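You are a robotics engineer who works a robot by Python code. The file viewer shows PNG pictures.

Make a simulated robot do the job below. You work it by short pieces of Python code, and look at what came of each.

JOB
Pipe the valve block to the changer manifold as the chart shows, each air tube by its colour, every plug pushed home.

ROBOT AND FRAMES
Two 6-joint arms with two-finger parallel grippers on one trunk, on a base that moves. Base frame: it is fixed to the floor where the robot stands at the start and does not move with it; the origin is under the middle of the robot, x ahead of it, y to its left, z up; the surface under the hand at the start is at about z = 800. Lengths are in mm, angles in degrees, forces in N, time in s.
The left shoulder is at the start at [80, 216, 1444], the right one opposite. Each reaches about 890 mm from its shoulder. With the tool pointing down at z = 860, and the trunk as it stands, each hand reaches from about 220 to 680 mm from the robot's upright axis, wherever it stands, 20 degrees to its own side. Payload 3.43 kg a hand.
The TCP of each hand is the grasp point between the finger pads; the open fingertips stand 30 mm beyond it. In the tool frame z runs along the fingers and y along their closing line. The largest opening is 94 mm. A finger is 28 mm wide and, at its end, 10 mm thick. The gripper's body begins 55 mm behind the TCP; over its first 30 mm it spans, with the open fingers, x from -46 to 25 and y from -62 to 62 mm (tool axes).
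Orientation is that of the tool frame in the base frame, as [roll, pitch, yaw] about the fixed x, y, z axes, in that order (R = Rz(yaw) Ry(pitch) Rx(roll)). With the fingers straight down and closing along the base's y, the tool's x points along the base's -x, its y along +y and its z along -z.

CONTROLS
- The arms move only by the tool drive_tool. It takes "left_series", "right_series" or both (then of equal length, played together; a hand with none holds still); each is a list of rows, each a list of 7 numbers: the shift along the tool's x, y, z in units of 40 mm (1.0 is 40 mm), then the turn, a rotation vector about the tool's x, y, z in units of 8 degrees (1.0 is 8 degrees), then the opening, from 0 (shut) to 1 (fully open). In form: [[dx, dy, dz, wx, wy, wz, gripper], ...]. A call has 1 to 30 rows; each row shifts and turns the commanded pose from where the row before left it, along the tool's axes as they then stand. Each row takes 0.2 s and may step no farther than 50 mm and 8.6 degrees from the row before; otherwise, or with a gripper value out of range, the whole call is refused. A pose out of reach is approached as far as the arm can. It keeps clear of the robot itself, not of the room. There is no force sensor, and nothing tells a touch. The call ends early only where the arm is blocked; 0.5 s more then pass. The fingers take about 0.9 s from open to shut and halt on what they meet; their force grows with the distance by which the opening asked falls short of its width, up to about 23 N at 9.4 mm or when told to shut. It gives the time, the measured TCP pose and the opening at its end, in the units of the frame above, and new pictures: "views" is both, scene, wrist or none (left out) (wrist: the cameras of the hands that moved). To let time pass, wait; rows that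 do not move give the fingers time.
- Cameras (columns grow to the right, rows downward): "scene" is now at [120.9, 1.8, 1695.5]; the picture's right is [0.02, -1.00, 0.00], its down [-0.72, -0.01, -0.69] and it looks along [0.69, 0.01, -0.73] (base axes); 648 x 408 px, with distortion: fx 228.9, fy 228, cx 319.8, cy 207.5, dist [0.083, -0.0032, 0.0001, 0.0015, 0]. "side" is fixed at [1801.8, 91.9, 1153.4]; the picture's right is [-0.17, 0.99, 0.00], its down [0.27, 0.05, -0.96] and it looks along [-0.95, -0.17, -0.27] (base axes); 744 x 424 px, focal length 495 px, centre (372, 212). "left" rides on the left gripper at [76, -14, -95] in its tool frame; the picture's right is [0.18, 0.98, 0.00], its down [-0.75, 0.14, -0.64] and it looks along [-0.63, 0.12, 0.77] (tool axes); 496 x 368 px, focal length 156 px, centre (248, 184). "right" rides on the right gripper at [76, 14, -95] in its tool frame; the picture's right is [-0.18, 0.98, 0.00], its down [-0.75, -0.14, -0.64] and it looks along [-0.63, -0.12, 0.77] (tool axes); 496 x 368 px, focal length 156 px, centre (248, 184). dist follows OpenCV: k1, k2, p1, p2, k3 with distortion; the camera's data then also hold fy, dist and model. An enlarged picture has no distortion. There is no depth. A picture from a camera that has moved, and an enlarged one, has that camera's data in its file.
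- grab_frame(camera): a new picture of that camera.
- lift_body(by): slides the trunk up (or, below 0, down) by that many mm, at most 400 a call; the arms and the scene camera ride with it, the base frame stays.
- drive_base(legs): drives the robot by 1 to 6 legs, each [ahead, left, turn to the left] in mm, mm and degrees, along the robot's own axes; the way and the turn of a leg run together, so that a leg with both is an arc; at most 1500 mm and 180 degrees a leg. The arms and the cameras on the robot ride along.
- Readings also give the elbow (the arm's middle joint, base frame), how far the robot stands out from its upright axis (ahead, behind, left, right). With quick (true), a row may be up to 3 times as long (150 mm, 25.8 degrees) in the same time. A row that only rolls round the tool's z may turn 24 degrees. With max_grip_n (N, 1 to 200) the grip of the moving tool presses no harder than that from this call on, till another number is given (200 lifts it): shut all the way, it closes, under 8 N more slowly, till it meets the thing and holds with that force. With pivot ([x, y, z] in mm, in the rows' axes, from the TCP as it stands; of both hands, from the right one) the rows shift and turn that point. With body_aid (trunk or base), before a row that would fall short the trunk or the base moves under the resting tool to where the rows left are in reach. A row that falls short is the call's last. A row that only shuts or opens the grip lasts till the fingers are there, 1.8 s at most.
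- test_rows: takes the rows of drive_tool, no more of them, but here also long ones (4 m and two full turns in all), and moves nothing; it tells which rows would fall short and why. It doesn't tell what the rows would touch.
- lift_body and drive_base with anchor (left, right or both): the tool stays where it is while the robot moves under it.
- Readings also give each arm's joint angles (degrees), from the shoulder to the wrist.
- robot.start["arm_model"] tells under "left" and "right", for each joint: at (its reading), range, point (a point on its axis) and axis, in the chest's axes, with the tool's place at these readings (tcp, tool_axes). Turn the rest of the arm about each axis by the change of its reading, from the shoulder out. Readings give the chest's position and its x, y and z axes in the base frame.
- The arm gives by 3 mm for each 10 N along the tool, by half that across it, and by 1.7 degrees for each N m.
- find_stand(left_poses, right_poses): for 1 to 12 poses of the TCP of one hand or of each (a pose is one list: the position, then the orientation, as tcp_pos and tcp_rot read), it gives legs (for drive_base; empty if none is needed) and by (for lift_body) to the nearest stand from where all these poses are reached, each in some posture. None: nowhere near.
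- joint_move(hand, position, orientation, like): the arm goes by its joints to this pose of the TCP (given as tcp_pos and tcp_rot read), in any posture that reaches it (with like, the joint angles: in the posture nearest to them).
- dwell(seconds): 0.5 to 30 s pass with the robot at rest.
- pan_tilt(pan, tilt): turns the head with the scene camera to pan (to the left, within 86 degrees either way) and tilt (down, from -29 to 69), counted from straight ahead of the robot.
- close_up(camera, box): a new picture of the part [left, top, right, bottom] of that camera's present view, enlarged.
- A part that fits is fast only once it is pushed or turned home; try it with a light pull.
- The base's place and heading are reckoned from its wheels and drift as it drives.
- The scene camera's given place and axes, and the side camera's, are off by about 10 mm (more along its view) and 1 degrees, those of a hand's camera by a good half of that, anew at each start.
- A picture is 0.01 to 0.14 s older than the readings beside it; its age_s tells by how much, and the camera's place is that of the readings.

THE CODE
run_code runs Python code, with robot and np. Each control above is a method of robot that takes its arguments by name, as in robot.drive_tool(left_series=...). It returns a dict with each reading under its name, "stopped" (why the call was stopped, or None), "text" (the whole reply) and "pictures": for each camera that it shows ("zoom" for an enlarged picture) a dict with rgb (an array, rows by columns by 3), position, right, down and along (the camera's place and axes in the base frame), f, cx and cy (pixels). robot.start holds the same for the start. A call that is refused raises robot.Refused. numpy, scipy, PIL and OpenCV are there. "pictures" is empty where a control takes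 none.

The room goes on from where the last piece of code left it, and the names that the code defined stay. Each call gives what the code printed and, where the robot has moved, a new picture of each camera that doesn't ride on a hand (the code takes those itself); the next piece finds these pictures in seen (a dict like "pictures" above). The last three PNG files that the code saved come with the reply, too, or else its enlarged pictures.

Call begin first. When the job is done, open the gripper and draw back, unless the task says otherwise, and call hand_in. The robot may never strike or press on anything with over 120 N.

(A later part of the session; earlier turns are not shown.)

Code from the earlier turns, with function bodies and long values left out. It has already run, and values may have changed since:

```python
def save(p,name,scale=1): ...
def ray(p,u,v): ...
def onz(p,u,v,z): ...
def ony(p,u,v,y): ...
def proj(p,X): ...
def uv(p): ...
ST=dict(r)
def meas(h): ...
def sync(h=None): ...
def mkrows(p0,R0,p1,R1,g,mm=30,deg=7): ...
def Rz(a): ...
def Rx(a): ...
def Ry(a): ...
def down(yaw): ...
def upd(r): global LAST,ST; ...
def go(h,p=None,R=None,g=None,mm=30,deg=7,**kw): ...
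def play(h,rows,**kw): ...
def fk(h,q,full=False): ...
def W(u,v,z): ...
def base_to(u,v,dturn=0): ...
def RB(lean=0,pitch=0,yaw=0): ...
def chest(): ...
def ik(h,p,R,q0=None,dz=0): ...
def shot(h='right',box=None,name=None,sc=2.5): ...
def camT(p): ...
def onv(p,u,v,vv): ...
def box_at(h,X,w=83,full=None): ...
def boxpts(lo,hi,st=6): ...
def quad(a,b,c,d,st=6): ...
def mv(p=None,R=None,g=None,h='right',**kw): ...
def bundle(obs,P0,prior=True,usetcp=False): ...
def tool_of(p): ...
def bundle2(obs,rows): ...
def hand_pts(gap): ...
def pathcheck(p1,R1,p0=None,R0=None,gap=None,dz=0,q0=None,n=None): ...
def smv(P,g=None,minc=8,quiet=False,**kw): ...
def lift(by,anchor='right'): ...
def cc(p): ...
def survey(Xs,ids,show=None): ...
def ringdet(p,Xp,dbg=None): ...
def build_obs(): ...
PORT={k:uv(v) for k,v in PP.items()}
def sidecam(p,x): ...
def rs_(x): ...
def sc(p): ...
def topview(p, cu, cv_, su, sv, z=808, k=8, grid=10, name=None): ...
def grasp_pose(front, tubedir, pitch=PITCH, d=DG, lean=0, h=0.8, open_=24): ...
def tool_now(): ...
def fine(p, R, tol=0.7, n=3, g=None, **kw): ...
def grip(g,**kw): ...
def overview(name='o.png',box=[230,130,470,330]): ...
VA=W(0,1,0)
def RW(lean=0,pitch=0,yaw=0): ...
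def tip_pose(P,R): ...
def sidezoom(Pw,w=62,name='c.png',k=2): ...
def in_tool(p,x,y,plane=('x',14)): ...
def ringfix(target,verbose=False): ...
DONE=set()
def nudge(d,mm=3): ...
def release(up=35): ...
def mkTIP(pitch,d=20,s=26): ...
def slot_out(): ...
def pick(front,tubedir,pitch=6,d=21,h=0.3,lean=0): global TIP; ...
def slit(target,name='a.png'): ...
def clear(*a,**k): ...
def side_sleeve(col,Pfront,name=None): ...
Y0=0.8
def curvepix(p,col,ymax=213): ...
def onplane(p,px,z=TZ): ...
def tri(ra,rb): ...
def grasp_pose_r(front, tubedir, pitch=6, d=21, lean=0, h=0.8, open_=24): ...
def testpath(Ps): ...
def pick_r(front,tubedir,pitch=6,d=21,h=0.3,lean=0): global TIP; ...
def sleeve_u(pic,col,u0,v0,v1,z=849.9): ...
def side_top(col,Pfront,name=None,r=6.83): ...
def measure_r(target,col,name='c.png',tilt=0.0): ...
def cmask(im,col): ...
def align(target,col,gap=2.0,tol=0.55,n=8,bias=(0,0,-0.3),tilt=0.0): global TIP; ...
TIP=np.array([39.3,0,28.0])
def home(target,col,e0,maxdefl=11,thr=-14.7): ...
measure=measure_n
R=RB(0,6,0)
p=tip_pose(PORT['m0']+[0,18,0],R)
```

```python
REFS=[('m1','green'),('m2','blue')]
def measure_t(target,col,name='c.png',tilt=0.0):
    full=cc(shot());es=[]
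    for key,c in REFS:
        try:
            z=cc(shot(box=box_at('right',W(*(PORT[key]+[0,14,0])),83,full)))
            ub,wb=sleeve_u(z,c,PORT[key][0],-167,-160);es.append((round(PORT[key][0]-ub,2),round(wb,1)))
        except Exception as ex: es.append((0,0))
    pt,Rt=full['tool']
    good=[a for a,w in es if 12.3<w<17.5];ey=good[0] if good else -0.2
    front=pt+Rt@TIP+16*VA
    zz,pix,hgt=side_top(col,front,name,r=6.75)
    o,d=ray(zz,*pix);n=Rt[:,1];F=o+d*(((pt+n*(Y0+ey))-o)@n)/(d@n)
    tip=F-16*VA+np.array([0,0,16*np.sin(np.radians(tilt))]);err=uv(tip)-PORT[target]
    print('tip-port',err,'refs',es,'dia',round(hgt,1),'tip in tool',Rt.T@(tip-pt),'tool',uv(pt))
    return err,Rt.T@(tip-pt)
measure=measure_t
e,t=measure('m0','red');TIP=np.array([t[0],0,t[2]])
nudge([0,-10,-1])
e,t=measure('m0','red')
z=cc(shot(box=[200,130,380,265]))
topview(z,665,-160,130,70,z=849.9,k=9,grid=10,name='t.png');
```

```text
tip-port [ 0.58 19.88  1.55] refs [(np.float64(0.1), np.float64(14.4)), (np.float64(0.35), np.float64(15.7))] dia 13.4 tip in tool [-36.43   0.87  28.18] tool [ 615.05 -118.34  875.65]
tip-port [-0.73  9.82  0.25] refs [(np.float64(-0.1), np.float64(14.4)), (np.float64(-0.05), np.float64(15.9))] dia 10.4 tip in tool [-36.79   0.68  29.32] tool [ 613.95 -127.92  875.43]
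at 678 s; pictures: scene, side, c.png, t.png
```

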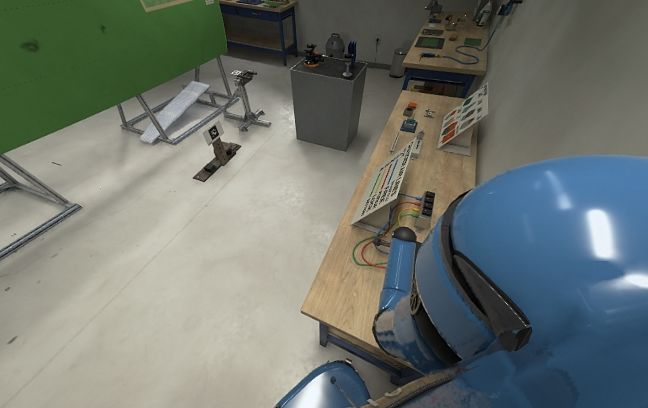

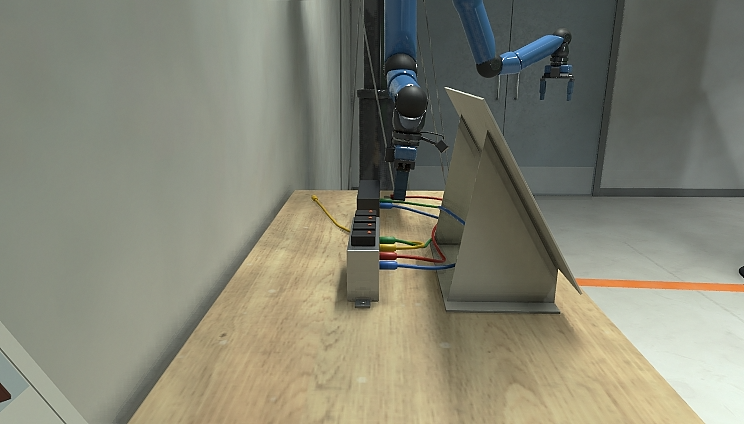

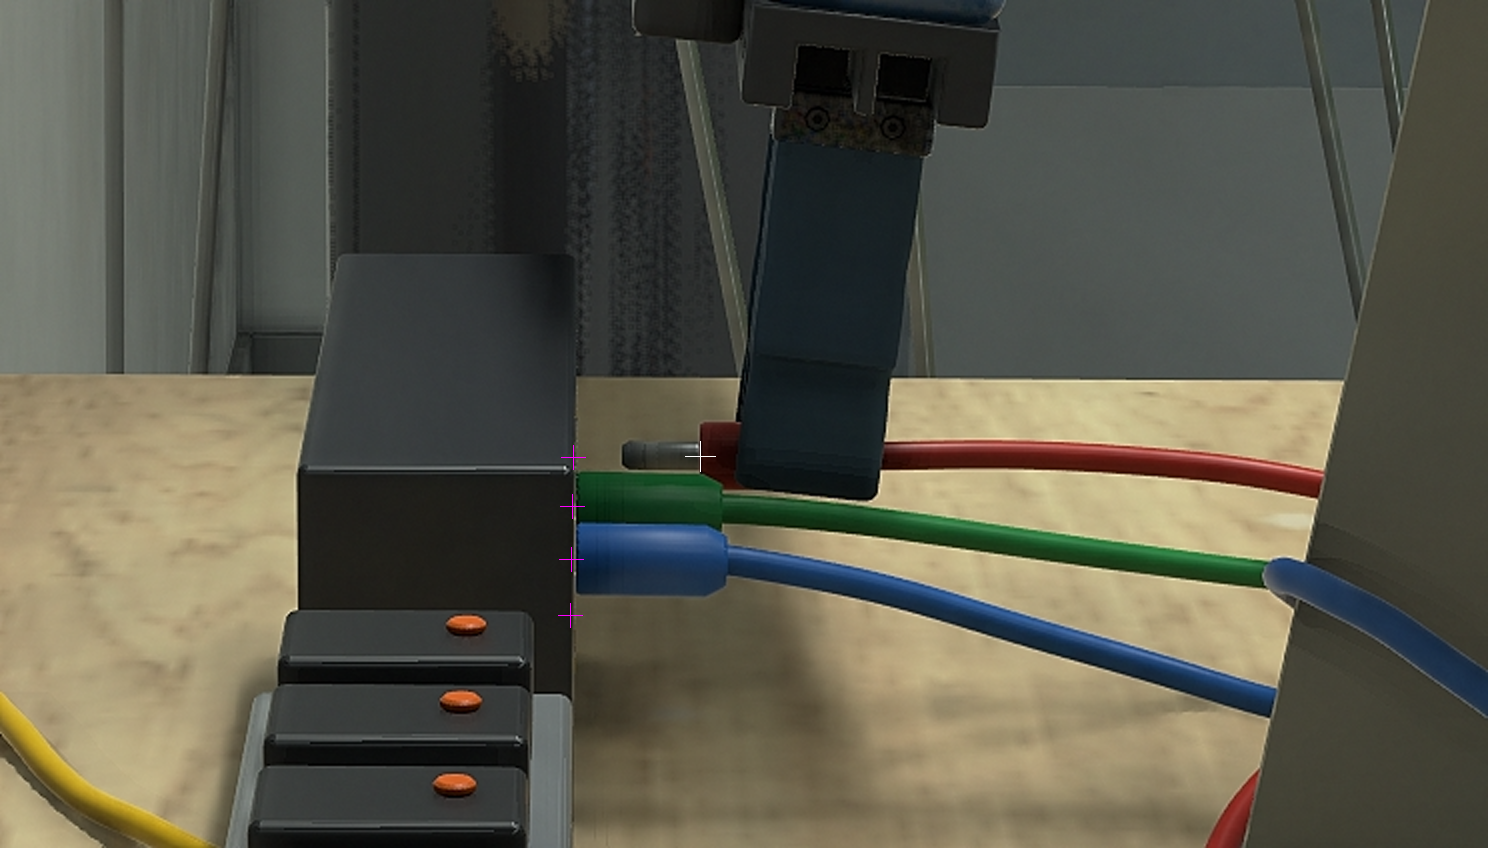

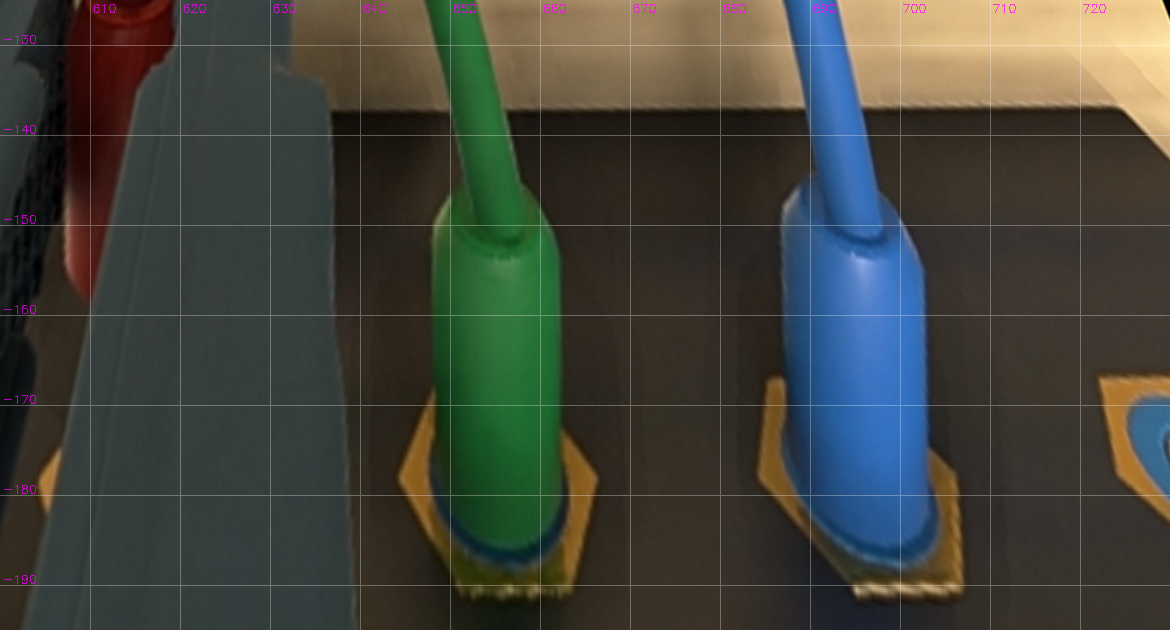

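```python
okk=align('m0','red',gap=2.3,bias=np.array([0.1,0,0.3]),tilt=0.5);print(okk)
if okk:
    nudge([0,-7,0],mm=1.5)
    e,t=measure('m0','red')
```

```text
tip-port [-0.73  9.8   0.39] refs [(np.float64(-0.1), np.float64(14.4)), (np.float64(-0.05), np.float64(15.9))] dia 10.4 tip in tool [-36.83   0.68  29.18] tool [ 613.95 -127.92  875.43]
tip-port [0.97 2.48 0.3 ] refs [(np.float64(0.2), np.float64(14.4)), (np.float64(0.35), np.float64(15.7))] dia 9.0 tip in tool [-37.15   0.98  28.93] tool [ 615.32 -134.96  875.08]
tip-port [0.34 2.02 0.98] refs [(np.float64(-0.35), np.float64(14.3)), (np.float64(0.0), np.float64(15.6))] dia 9.8 tip in tool [-37.31   0.42  28.61] tool [ 615.26 -135.29  875.43]
tip-port [-0.34  1.64 -0.03] refs [(np.float64(0.15), np.float64(14.3)), (np.float64(0.55), np.float64(15.7))] dia 9.1 tip in tool [-37.07   0.93  28.54] tool [ 614.1  -135.91  874.36]
tip-port [-0.32  1.78 -0.03] refs [(np.float64(0.15), np.float64(14.3)), (np.float64(0.6), np.float64(15.6))] dia 9.0 tip in tool [-37.13   0.93  28.5 ] tool [ 614.12 -135.72  874.32]
True
tip-port [ 0.34 -3.39  0.34] refs [(np.float64(-0.55), np.float64(14.3)), (np.float64(-0.25), np.float64(15.7))] dia 9.4 tip in tool [-37.41   0.19  28.81] tool [ 615.37 -140.59  874.99]
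at 682 s; pictures: scene, side, c.png
```

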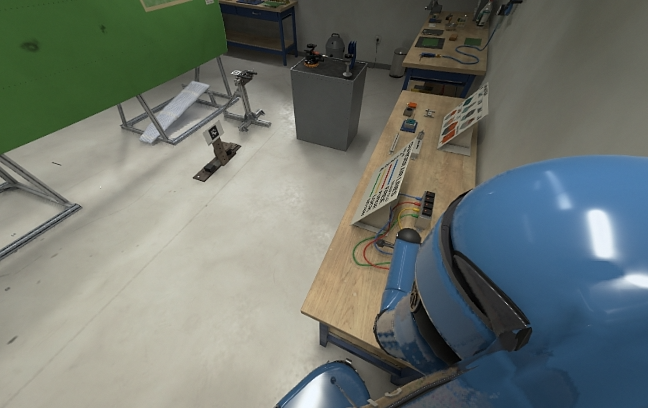

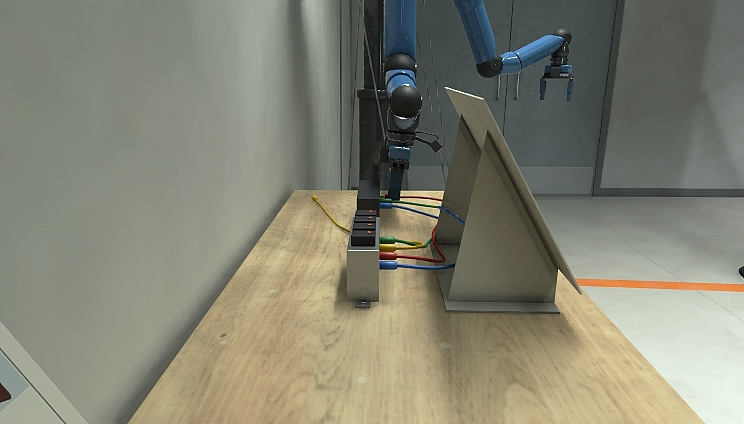

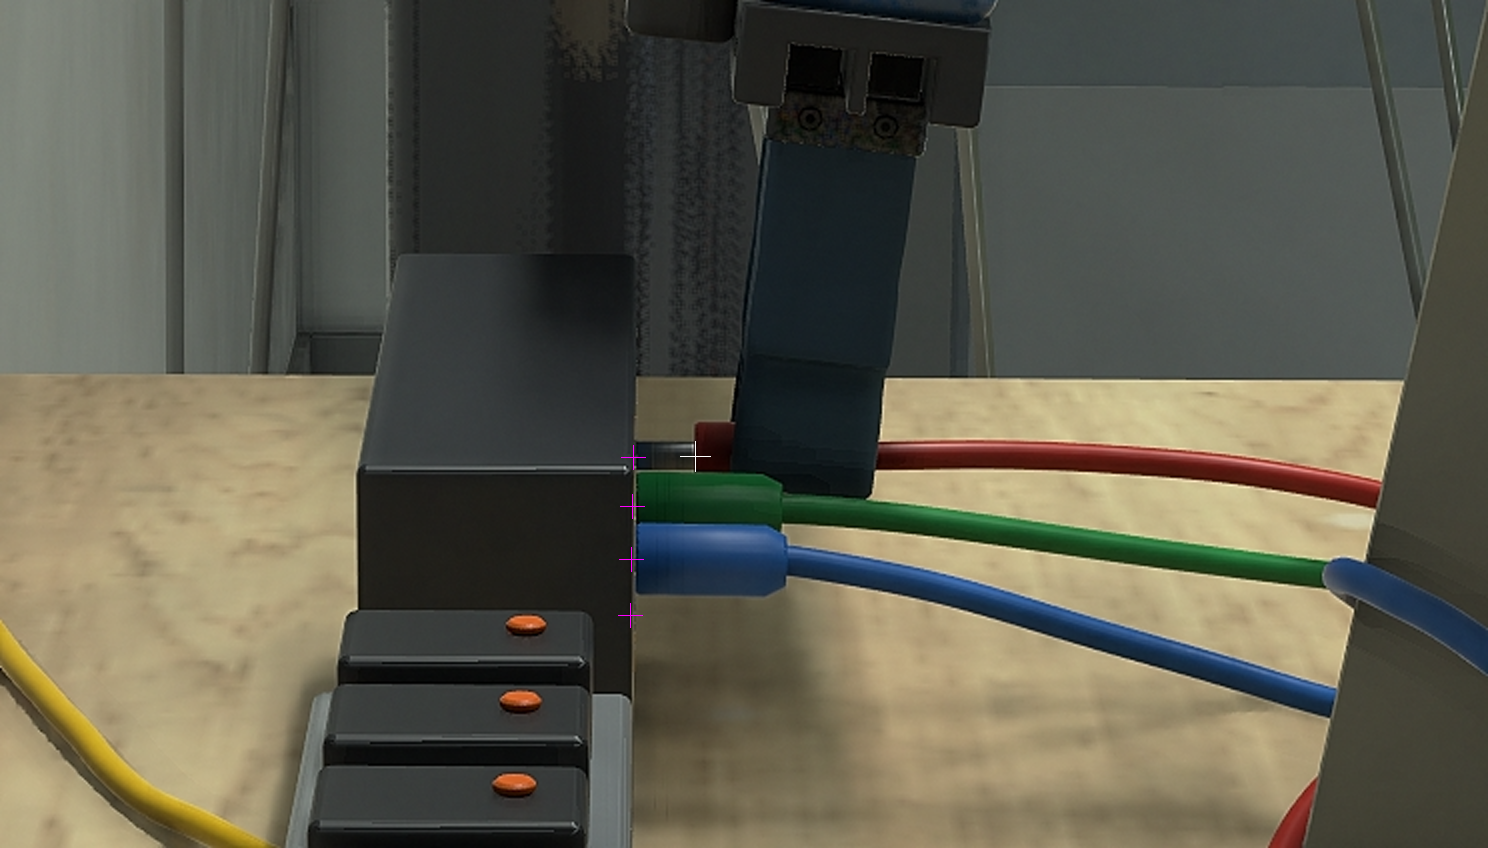

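```python
ok=home('m0','red',e[1]);print(ok)
```

```text
tip-port [ 0.23 -5.87  0.29] refs [(np.float64(-0.25), np.float64(14.3)), (np.float64(-0.05), np.float64(15.7))] dia 9.4 tip in tool [-36.75   0.49  29.03] tool [ 614.92 -143.65  875.14]
tip-port [ 0.22 -7.77  0.27] refs [(np.float64(0.8), np.float64(14.4)), (np.float64(1.05), np.float64(15.7))] dia 9.4 tip in tool [-37.     1.53  28.79] tool [ 613.77 -145.38  874.92]
tip-port [ 0.25 -9.41  0.53] refs [(np.float64(0.25), np.float64(14.3)), (np.float64(0.35), np.float64(15.7))] dia 9.7 tip in tool [-36.32   0.99  28.84] tool [ 614.43 -147.74  875.4 ]
tip-port [  0.29 -10.67   0.66] refs [(np.float64(-0.35), np.float64(14.3)), (np.float64(-0.1), np.float64(15.8))] dia 9.8 tip in tool [-37.36   0.38  28.35] tool [ 615.06 -148.09  875.05]
tip-port [  0.11 -11.56   0.61] refs [(np.float64(-0.1), np.float64(14.4)), (np.float64(-0.05), np.float64(15.7))] dia 9.8 tip in tool [-36.59   0.62  28.73] tool [ 614.61 -149.73  875.49]
tip-port [  0.13 -15.34   0.57] refs [(np.float64(0.5), np.float64(14.4)), (np.float64(0.7), np.float64(15.8))] dia 9.4 tip in tool [-36.65   1.22  28.59] tool [ 614.03 -153.5   875.36]
tip-port [  0.2  -15.37   0.58] refs [(np.float64(0.15), np.float64(14.3)), (np.float64(0.35), np.float64(15.7))] dia 9.4 tip in tool [-36.73   0.87  28.48] tool [ 614.49 -153.5   875.34]
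tip-port [  0.2  -15.26   0.17] refs [(np.float64(0.45), np.float64(14.3)), (np.float64(0.67), np.float64(15.8))] dia 9.0 tip in tool [-36.95   1.24  29.04] tool [ 614.31 -152.7   874.78]
depth pushed -15.366008923183642 after pull -15.264608880601486
True
at 692 s; pictures: scene, side, c.png
```

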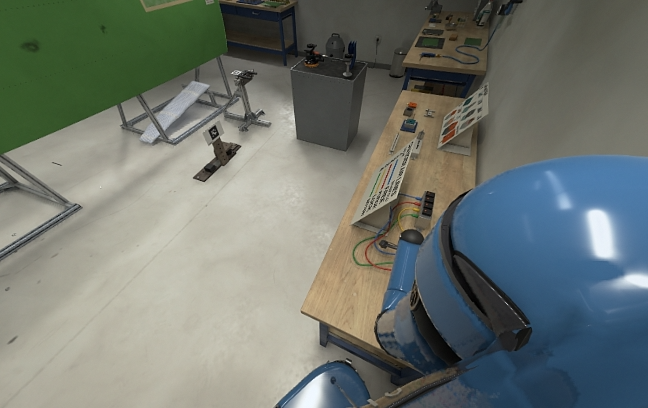

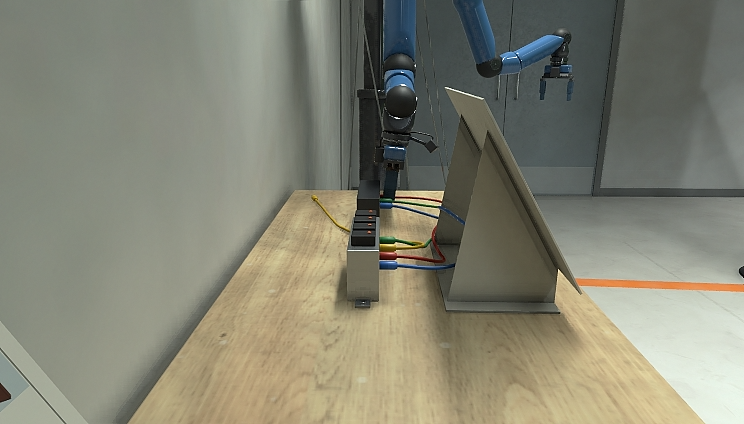

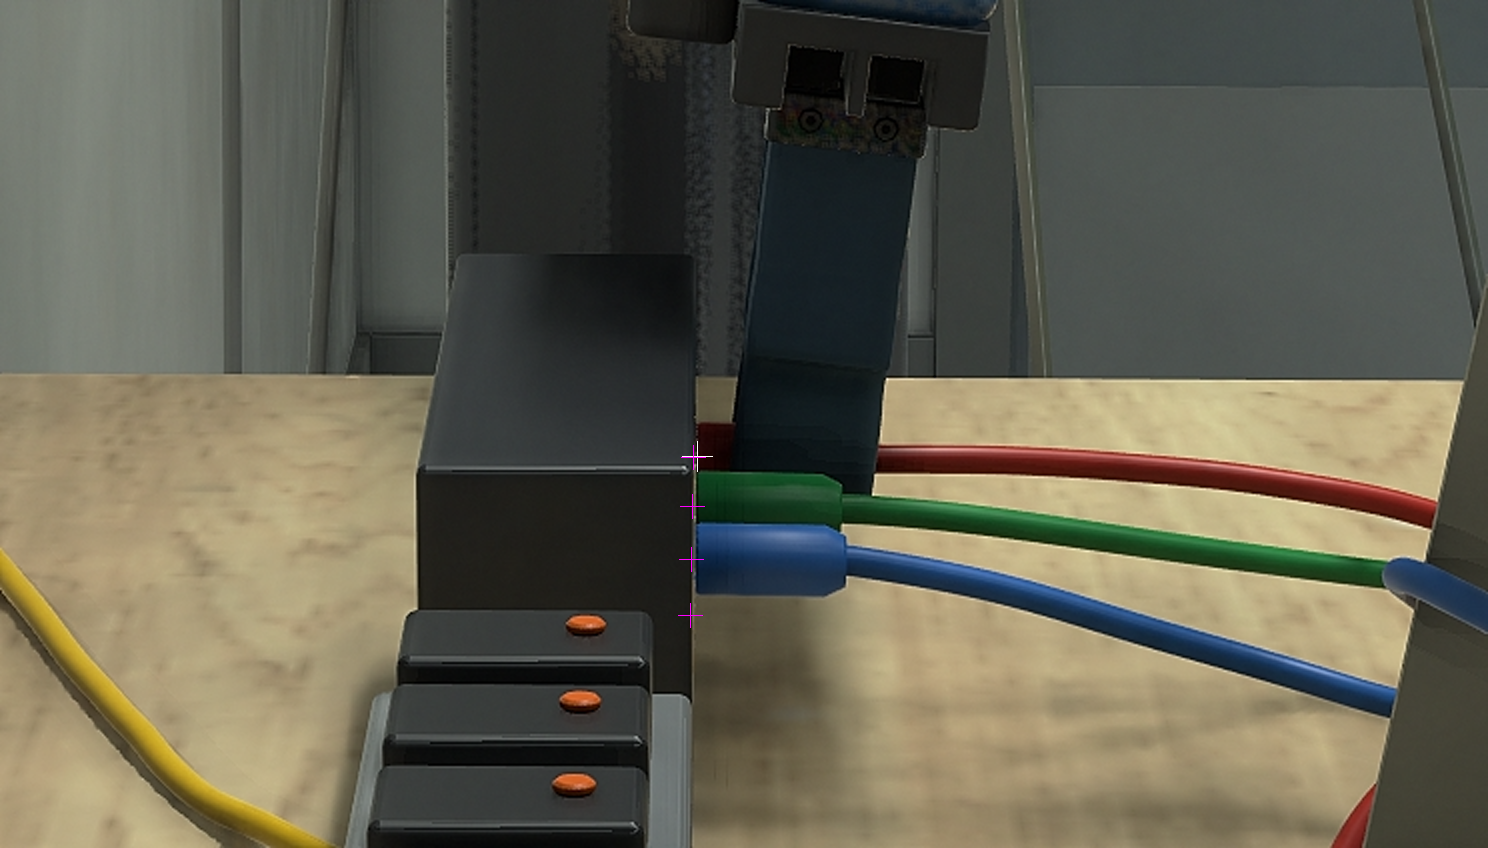

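```python
release();DONE.add('m0')
smv((600,-140,950,0,6,0))
smv((530,-250,945,0,6,-40),g=0.28)
smv((505,-325,890,0,6,-70),mm=15)
p2=cc(shot(name='a.png',sc=2))
topview(p2,480,-350,160,120,z=806.3,k=6,grid=10,name='t.png');
overview('o.png',[330,170,450,280]);
```

```text
gap 23.6
[ 599.16 -139.03  949.5 ] {'chart': 94, 'man': 24, 'valve': 263, 'table': 99, 'wall': 260} [57.8, -0.1, 0.0, 98.6, -6.1, -98.2, 90.3]
[ 529.71 -249.8   947.7 ] {'chart': 105, 'man': 30, 'valve': 288, 'table': 114, 'wall': 143} [78.4, -5.7, 0.0, 104.1, -5.8, -100.5, 109.6]
  pose error [ 0.55 -1.93 -3.  ] 0.6
[ 505.25 -326.99  887.  ] {'chart': 214, 'man': 72, 'valve': 299, 'table': 59, 'wall': 59} [93.3, -1.5, 0.0, 88.9, -5.0, -90.8, 126.4]
at 699 s; pictures: scene, side, a.png, t.png, o.png
```

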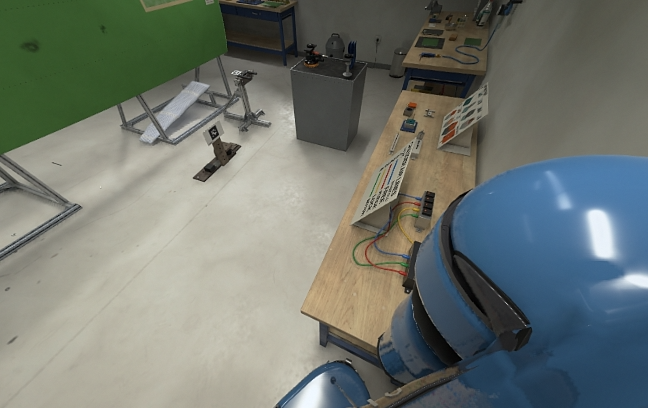

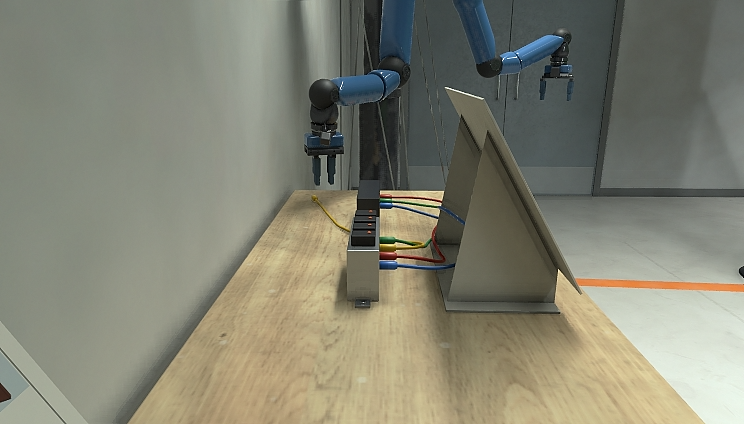

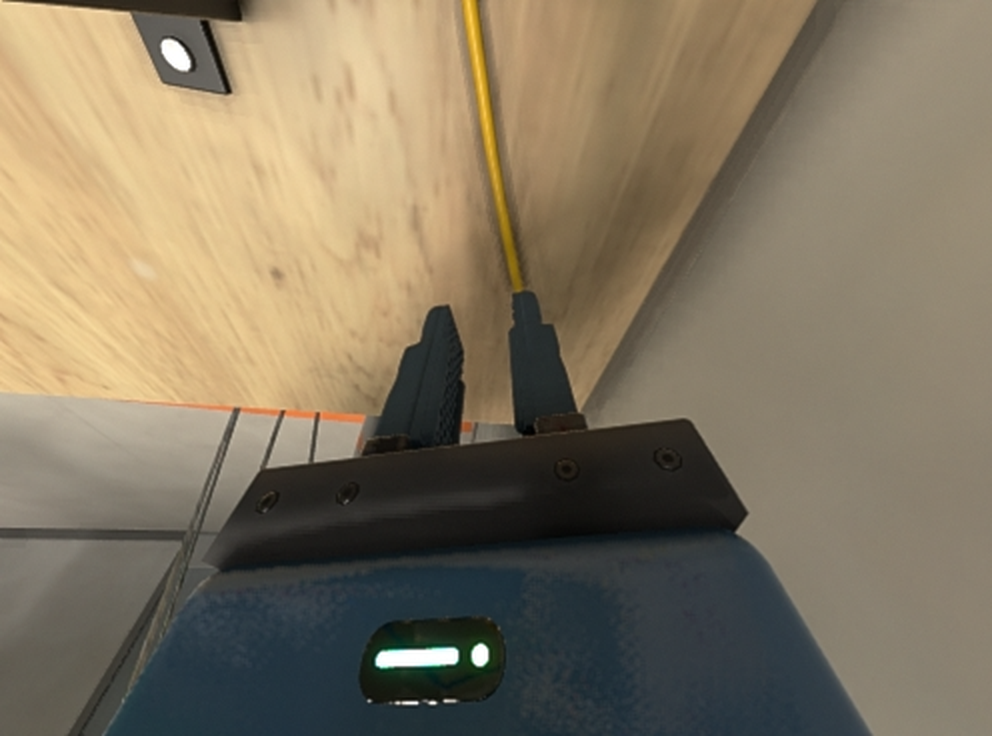

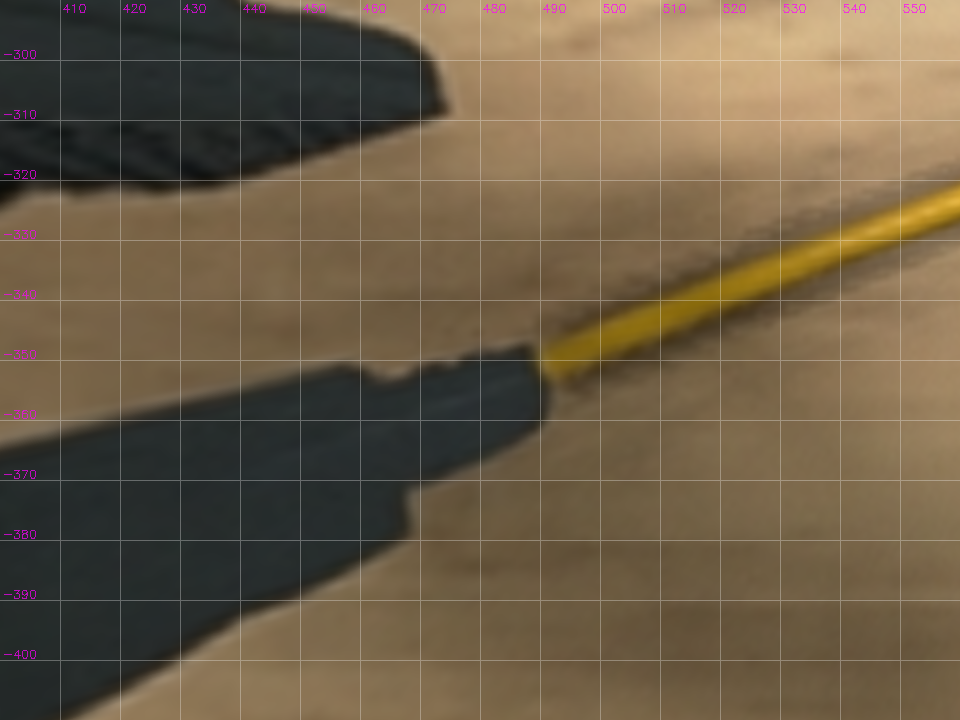

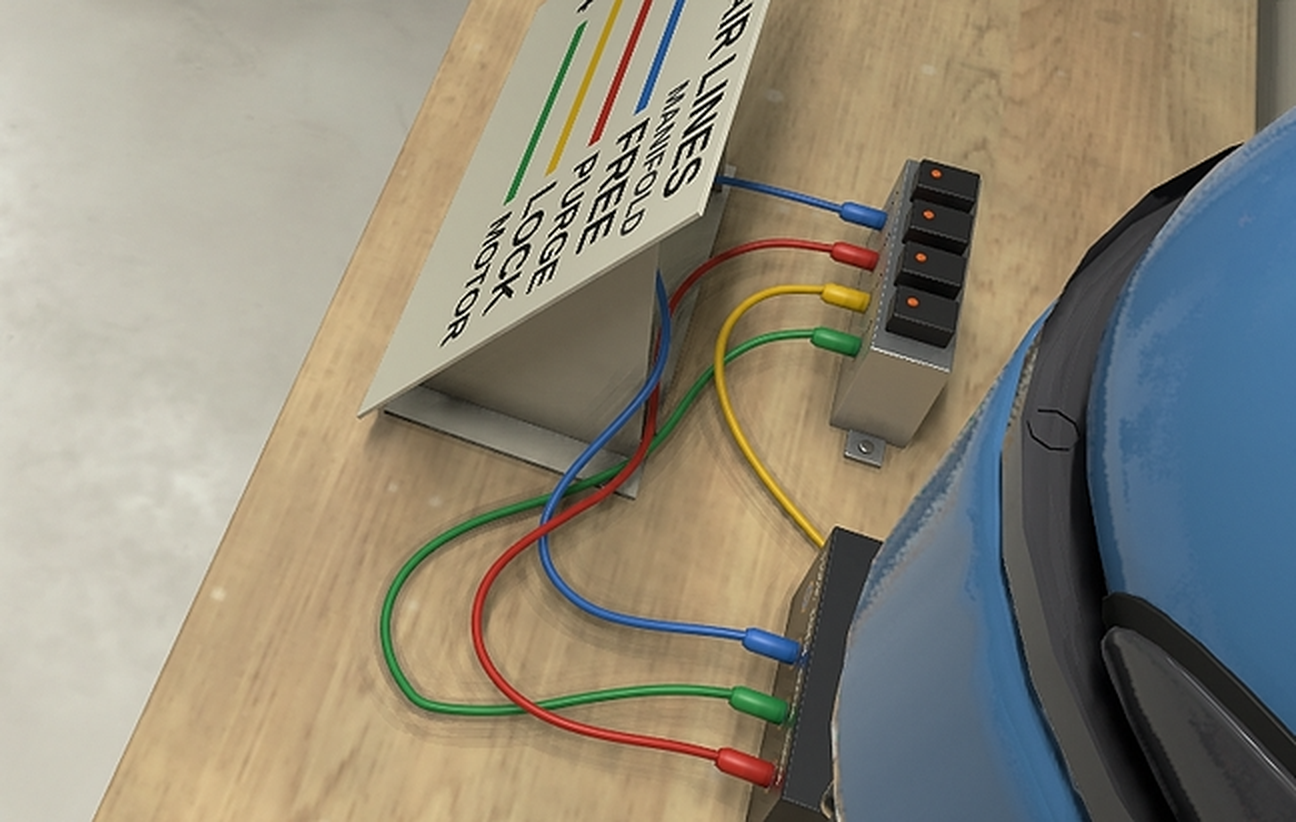

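```python
p,R,_=grasp_pose((447,-367),22,pitch=6,d=21,h=0.3)
print(clear(p,R,26))
smv((*uv(p+W(4,2,24)),R),mm=8)
p2=cc(shot(name='a.png',sc=2))
z=cc(shot(box=box_at('right',W(462,-362,806),130,p2)))
topview(z,465,-362,90,70,z=806.3,k=12,grid=10,name='t.png');
```

```text
{'q': [101, -1, 78, -6, -80, 117], 'ikerr': 0.0, 'chart': 346, 'man': 90, 'valve': 345, 'table': 0, 'wall': 26}
[ 471.44 -354.89  856.4 ] {'chart': 317, 'man': 93, 'valve': 327, 'table': 24, 'wall': 28} [100.5, -2.2, 0.0, 83.8, -5.4, -84.3, 117.2]
at 701 s; pictures: scene, side, a.png, t.png
```

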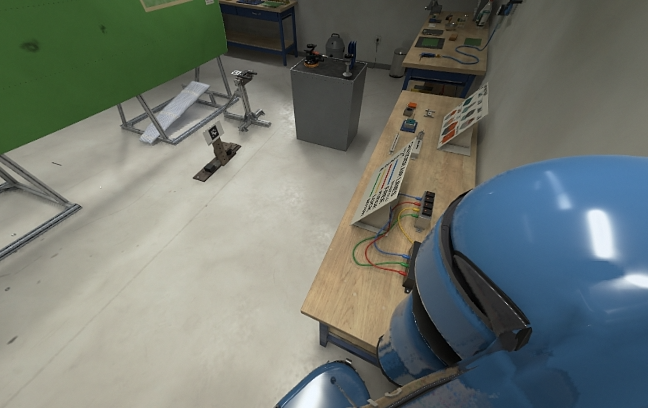

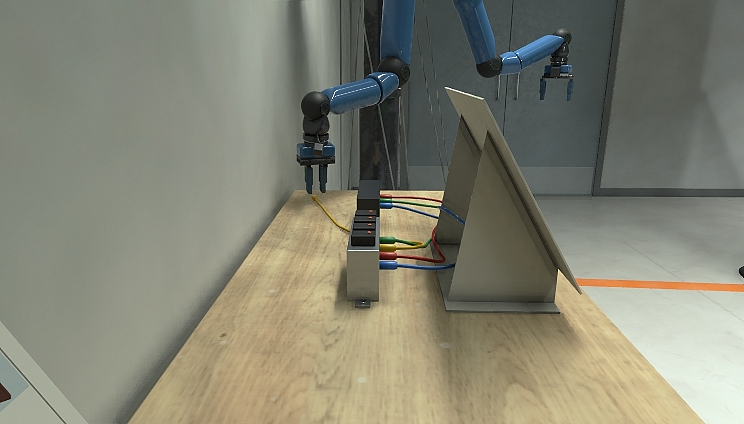

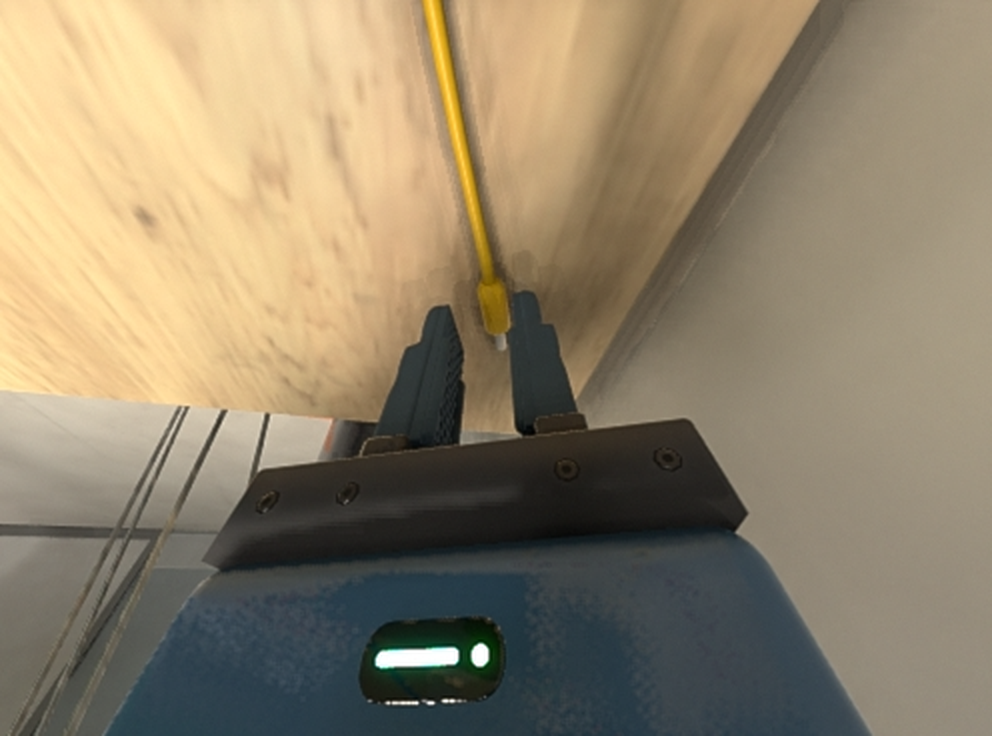

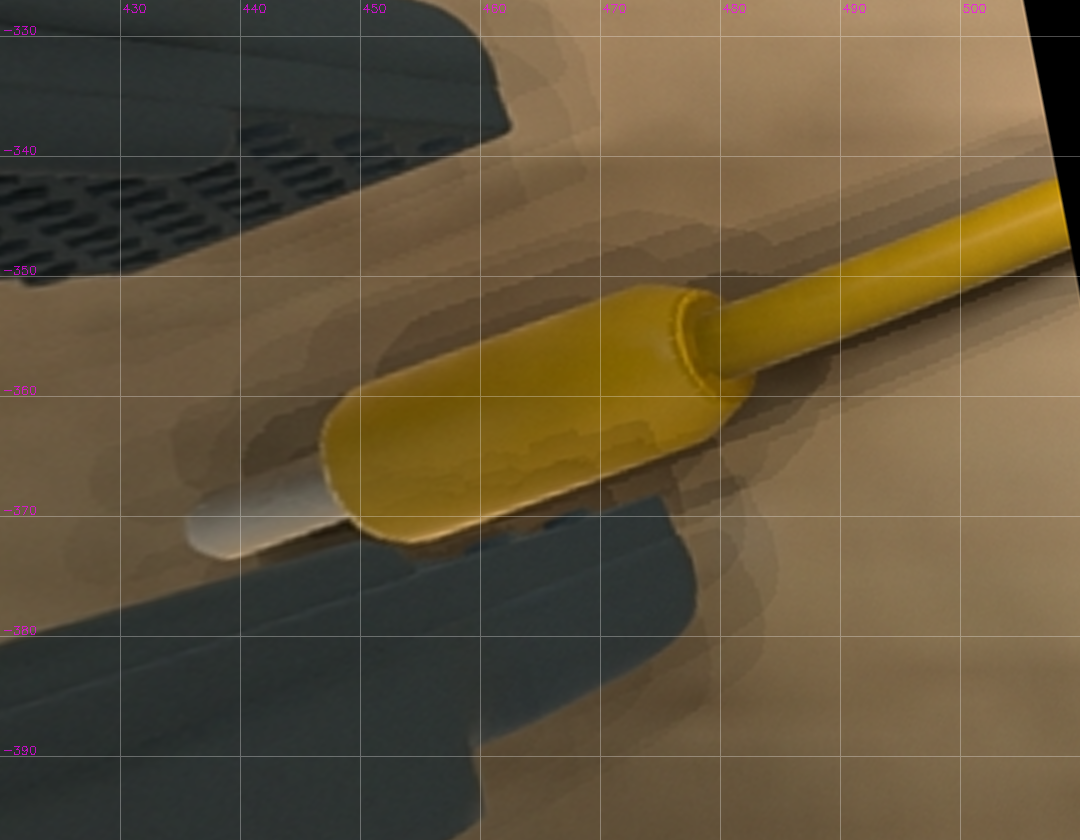

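```python
g=pick((452.3,-365.6),20,pitch=6,d=21.5)
assert 12<g<13.5
smv((485,-345,900,0,6,-70),minc=-1,mm=10)
smv((520,-305,1000,0,3,-70),mm=12)
smv((590,-255,1015,0,0,-68),mm=12)
smv((655,-225,1020,0,-2,-70),mm=12)
sidezoom(W(750,-200,900),280,'a.png')
smv((650,-160,1025,0,-2,-66),mm=12)
sidezoom(W(750,-200,900),280,'c.png');print(ST['right_finger_gap'])
```

```text
{'q': [101, 0, 77, -5, -80, 120], 'ikerr': 0.0, 'chart': 343, 'man': 91, 'valve': 340, 'table': 0, 'wall': 27}
pick err [-0.34 -0.42 -0.32] gap 12.6
[ 485.49 -345.11  898.6 ] {'chart': 312, 'man': 99, 'valve': 338, 'table': 35, 'wall': 32} [97.8, -2.8, 0.0, 92.5, -5.2, -92.8, 121.2]
[ 521.32 -305.27 1001.7 ] {'chart': 247, 'man': 113, 'valve': 336, 'table': 93, 'wall': 49} [90.5, -1.7, 0.0, 109.9, -2.1, -110.4, 127.9]
[ 586.79 -254.28 1013.9 ] {'chart': 175, 'man': 98, 'valve': 299, 'table': 176, 'wall': 94} [79.3, 2.9, 0.0, 107.0, -0.2, -109.5, 137.6]
[ 656.25 -223.44 1020.9 ] {'chart': 139, 'man': 101, 'valve': 255, 'table': 187, 'wall': 142} [72.8, 11.5, 0.0, 97.5, 1.2, -107.4, 146.6]
[ 648.11 -160.28 1023.4 ] {'chart': 68, 'man': 107, 'valve': 257, 'table': 193, 'wall': 189} [64.6, 8.8, 0.0, 101.5, 1.1, -108.6, 150.6]
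12.6
at 714 s; pictures: scene, side, a.png, c.png
```

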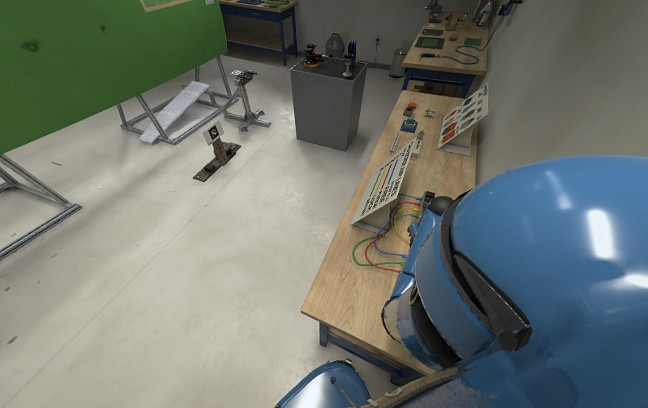

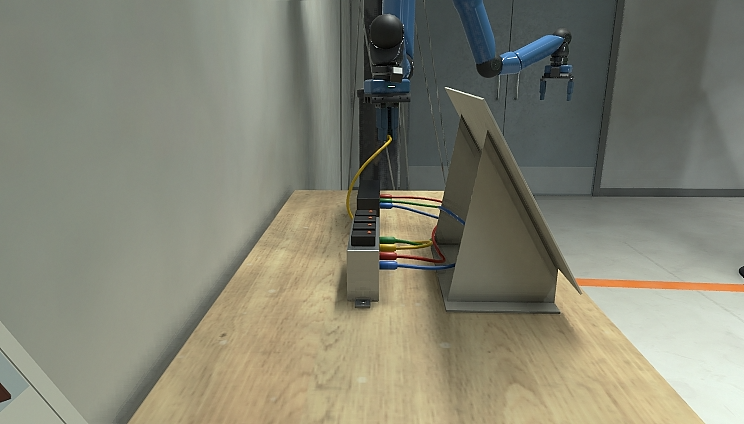

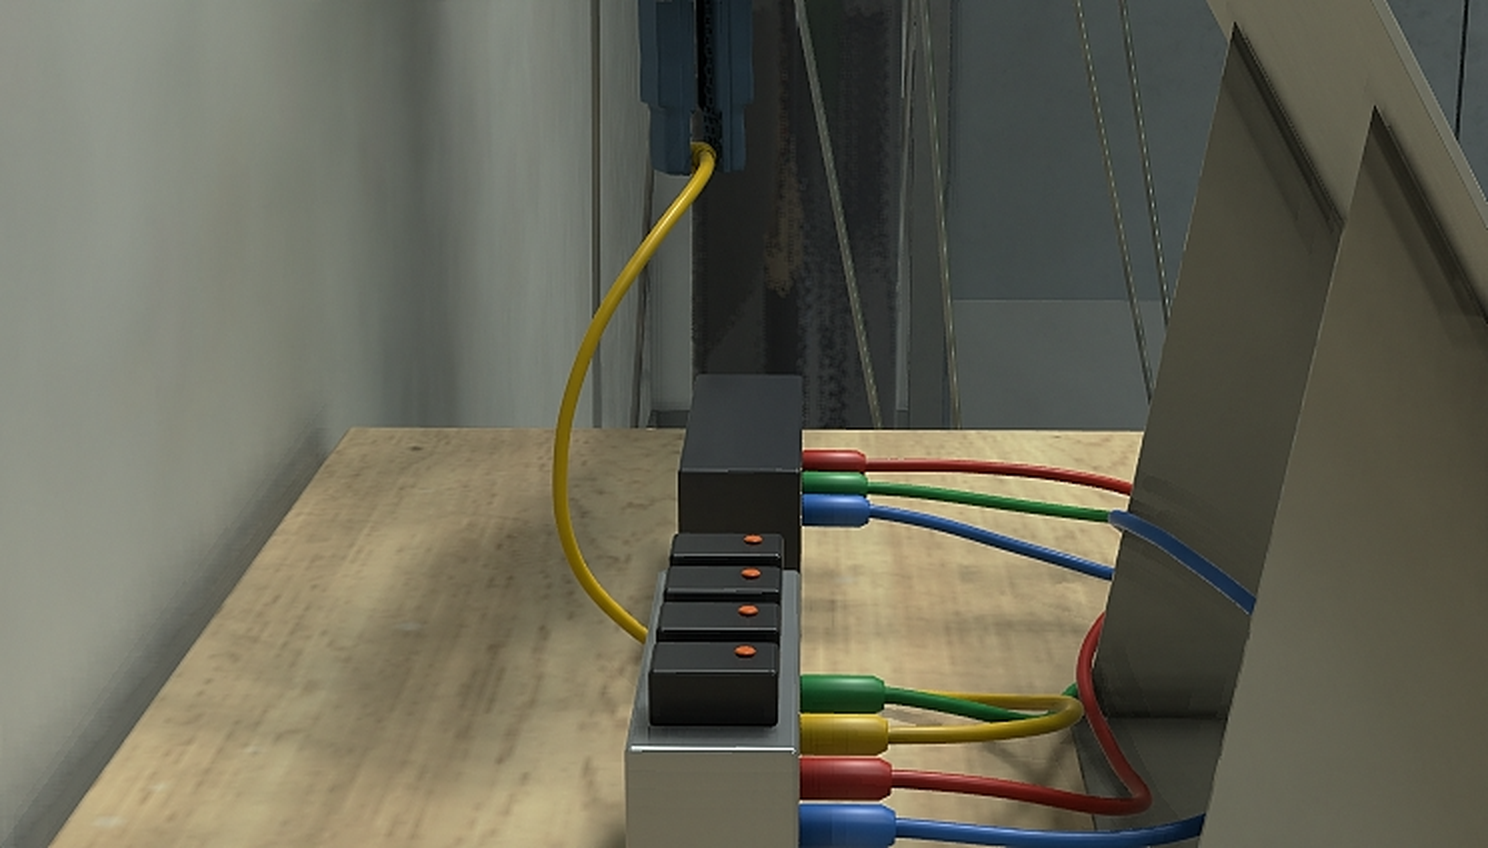

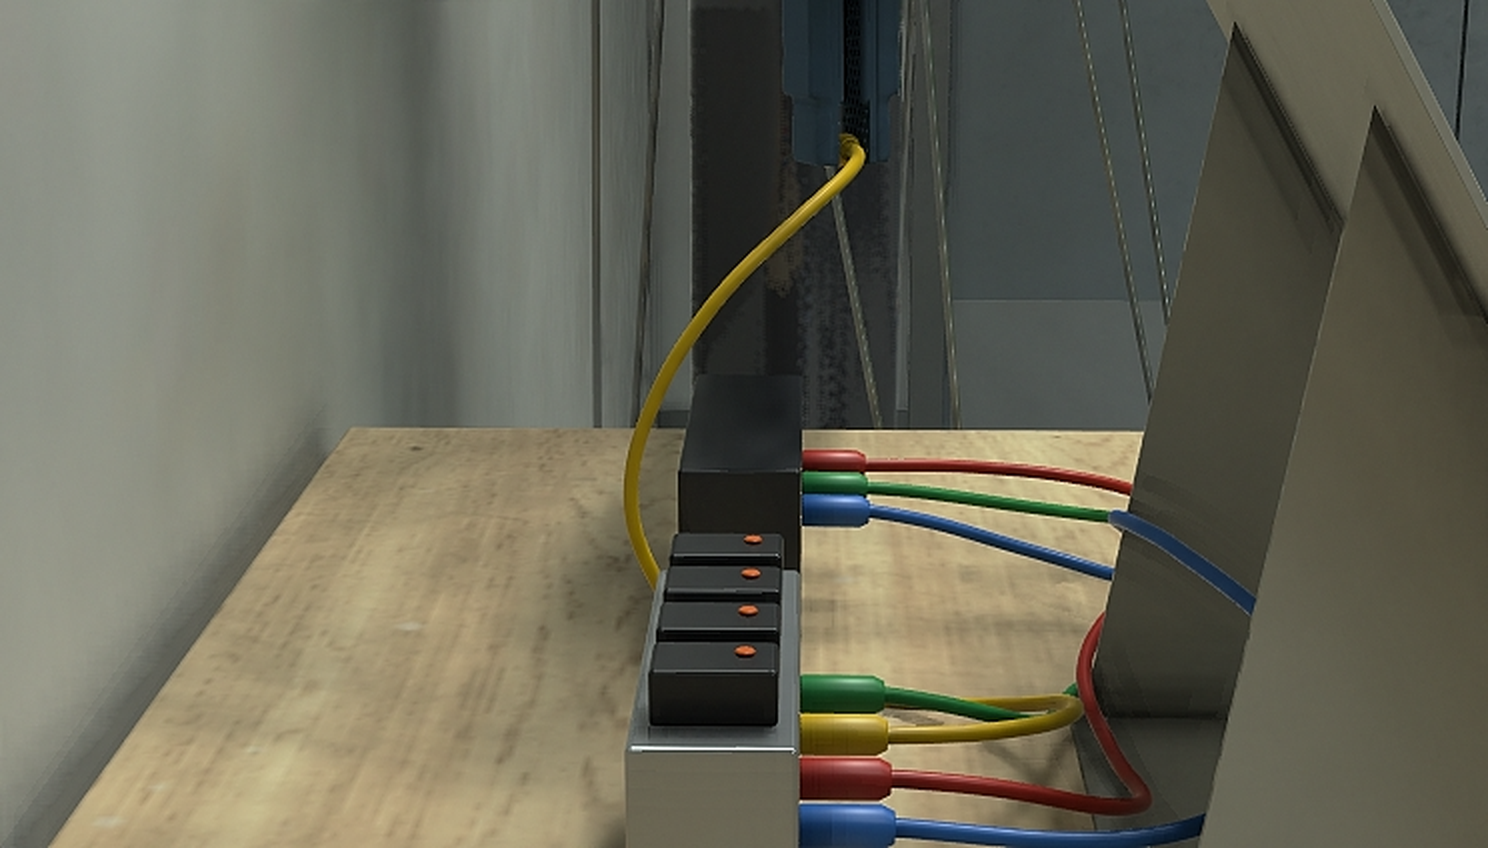

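```python
smv((605,-90,1025,0,0,-55),mm=12)
smv((585,-20,1022,0,0,-38),mm=10)
sidezoom(W(750,-150,900),280,'a.png')
smv((560,55,1010,0,0,-30),mm=10)
sidezoom(W(750,-150,900),280,'c.png')
overview('o.png',[330,170,450,280]);print(ST['right_finger_gap'])
for lean in (0,8,15):
    R=RW(lean,6,0)
    for off in (20,-16):
        p=tip_pose(PORT['m3']+[0,off,0],R)
        print(lean,off,uv(p),clear(p,R,13,q0=[56,18,0,62,-6,-80,94]))
```

```text
[ 607.82  -91.09 1025.4 ] {'chart': 33, 'man': 109, 'valve': 277, 'table': 194, 'wall': 244} [53.5, 3.4, 0.0, 108.6, -0.1, -111.9, 150.6]
[ 584.68  -18.86 1022.2 ] {'chart': 49, 'man': 147, 'valve': 330, 'table': 192, 'wall': 259} [41.7, 2.1, 0.0, 109.5, 0.0, -111.7, 145.5]
[ 560.29   51.85 1010.4 ] {'chart': 103, 'man': 191, 'valve': 370, 'table': 180, 'wall': 259} [29.6, 2.5, 0.0, 106.7, -0.3, -109.1, 149.4]
12.6
0 20 [ 734.83 -117.78  874.38] {'q': [56, 27, 47, -6, -75, 95], 'ikerr': 0.0, 'chart': 18, 'man': 43, 'valve': 130, 'table': 44, 'wall': 259}
0 -16 [ 734.83 -153.78  874.38] {'q': [60, 27, 47, -6, -74, 91], 'ikerr': 0.0, 'chart': 49, 'man': 7, 'valve': 124, 'table': 44, 'wall': 251}
8 20 [ 731.42 -117.78  874.14] {'q': [55, 20, 58, -7, -71, 96], 'ikerr': 0.0, 'chart': 24, 'man': 43, 'valve': 144, 'table': 41, 'wall': 259}
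8 -16 [ 731.42 -153.78  874.14] {'q': [60, 20, 58, -6, -70, 91], 'ikerr': 0.0, 'chart': 55, 'man': 7, 'valve': 138, 'table': 41, 'wall': 251}
15 20 [ 728.49 -117.78  873.55] {'q': [55, 15, 64, -8, -65, 97], 'ikerr': 0.0, 'chart': 24, 'man': 43, 'valve': 155, 'table': 39, 'wall': 259}
15 -16 [ 728.49 -153.78  873.55] {'q': [60, 15, 65, -6, -65, 92], 'ikerr': 0.0, 'chart': 55, 'man': 7, 'valve': 150, 'table': 39, 'wall': 251}
at 720 s; pictures: scene, side, a.png, c.png, o.png
```

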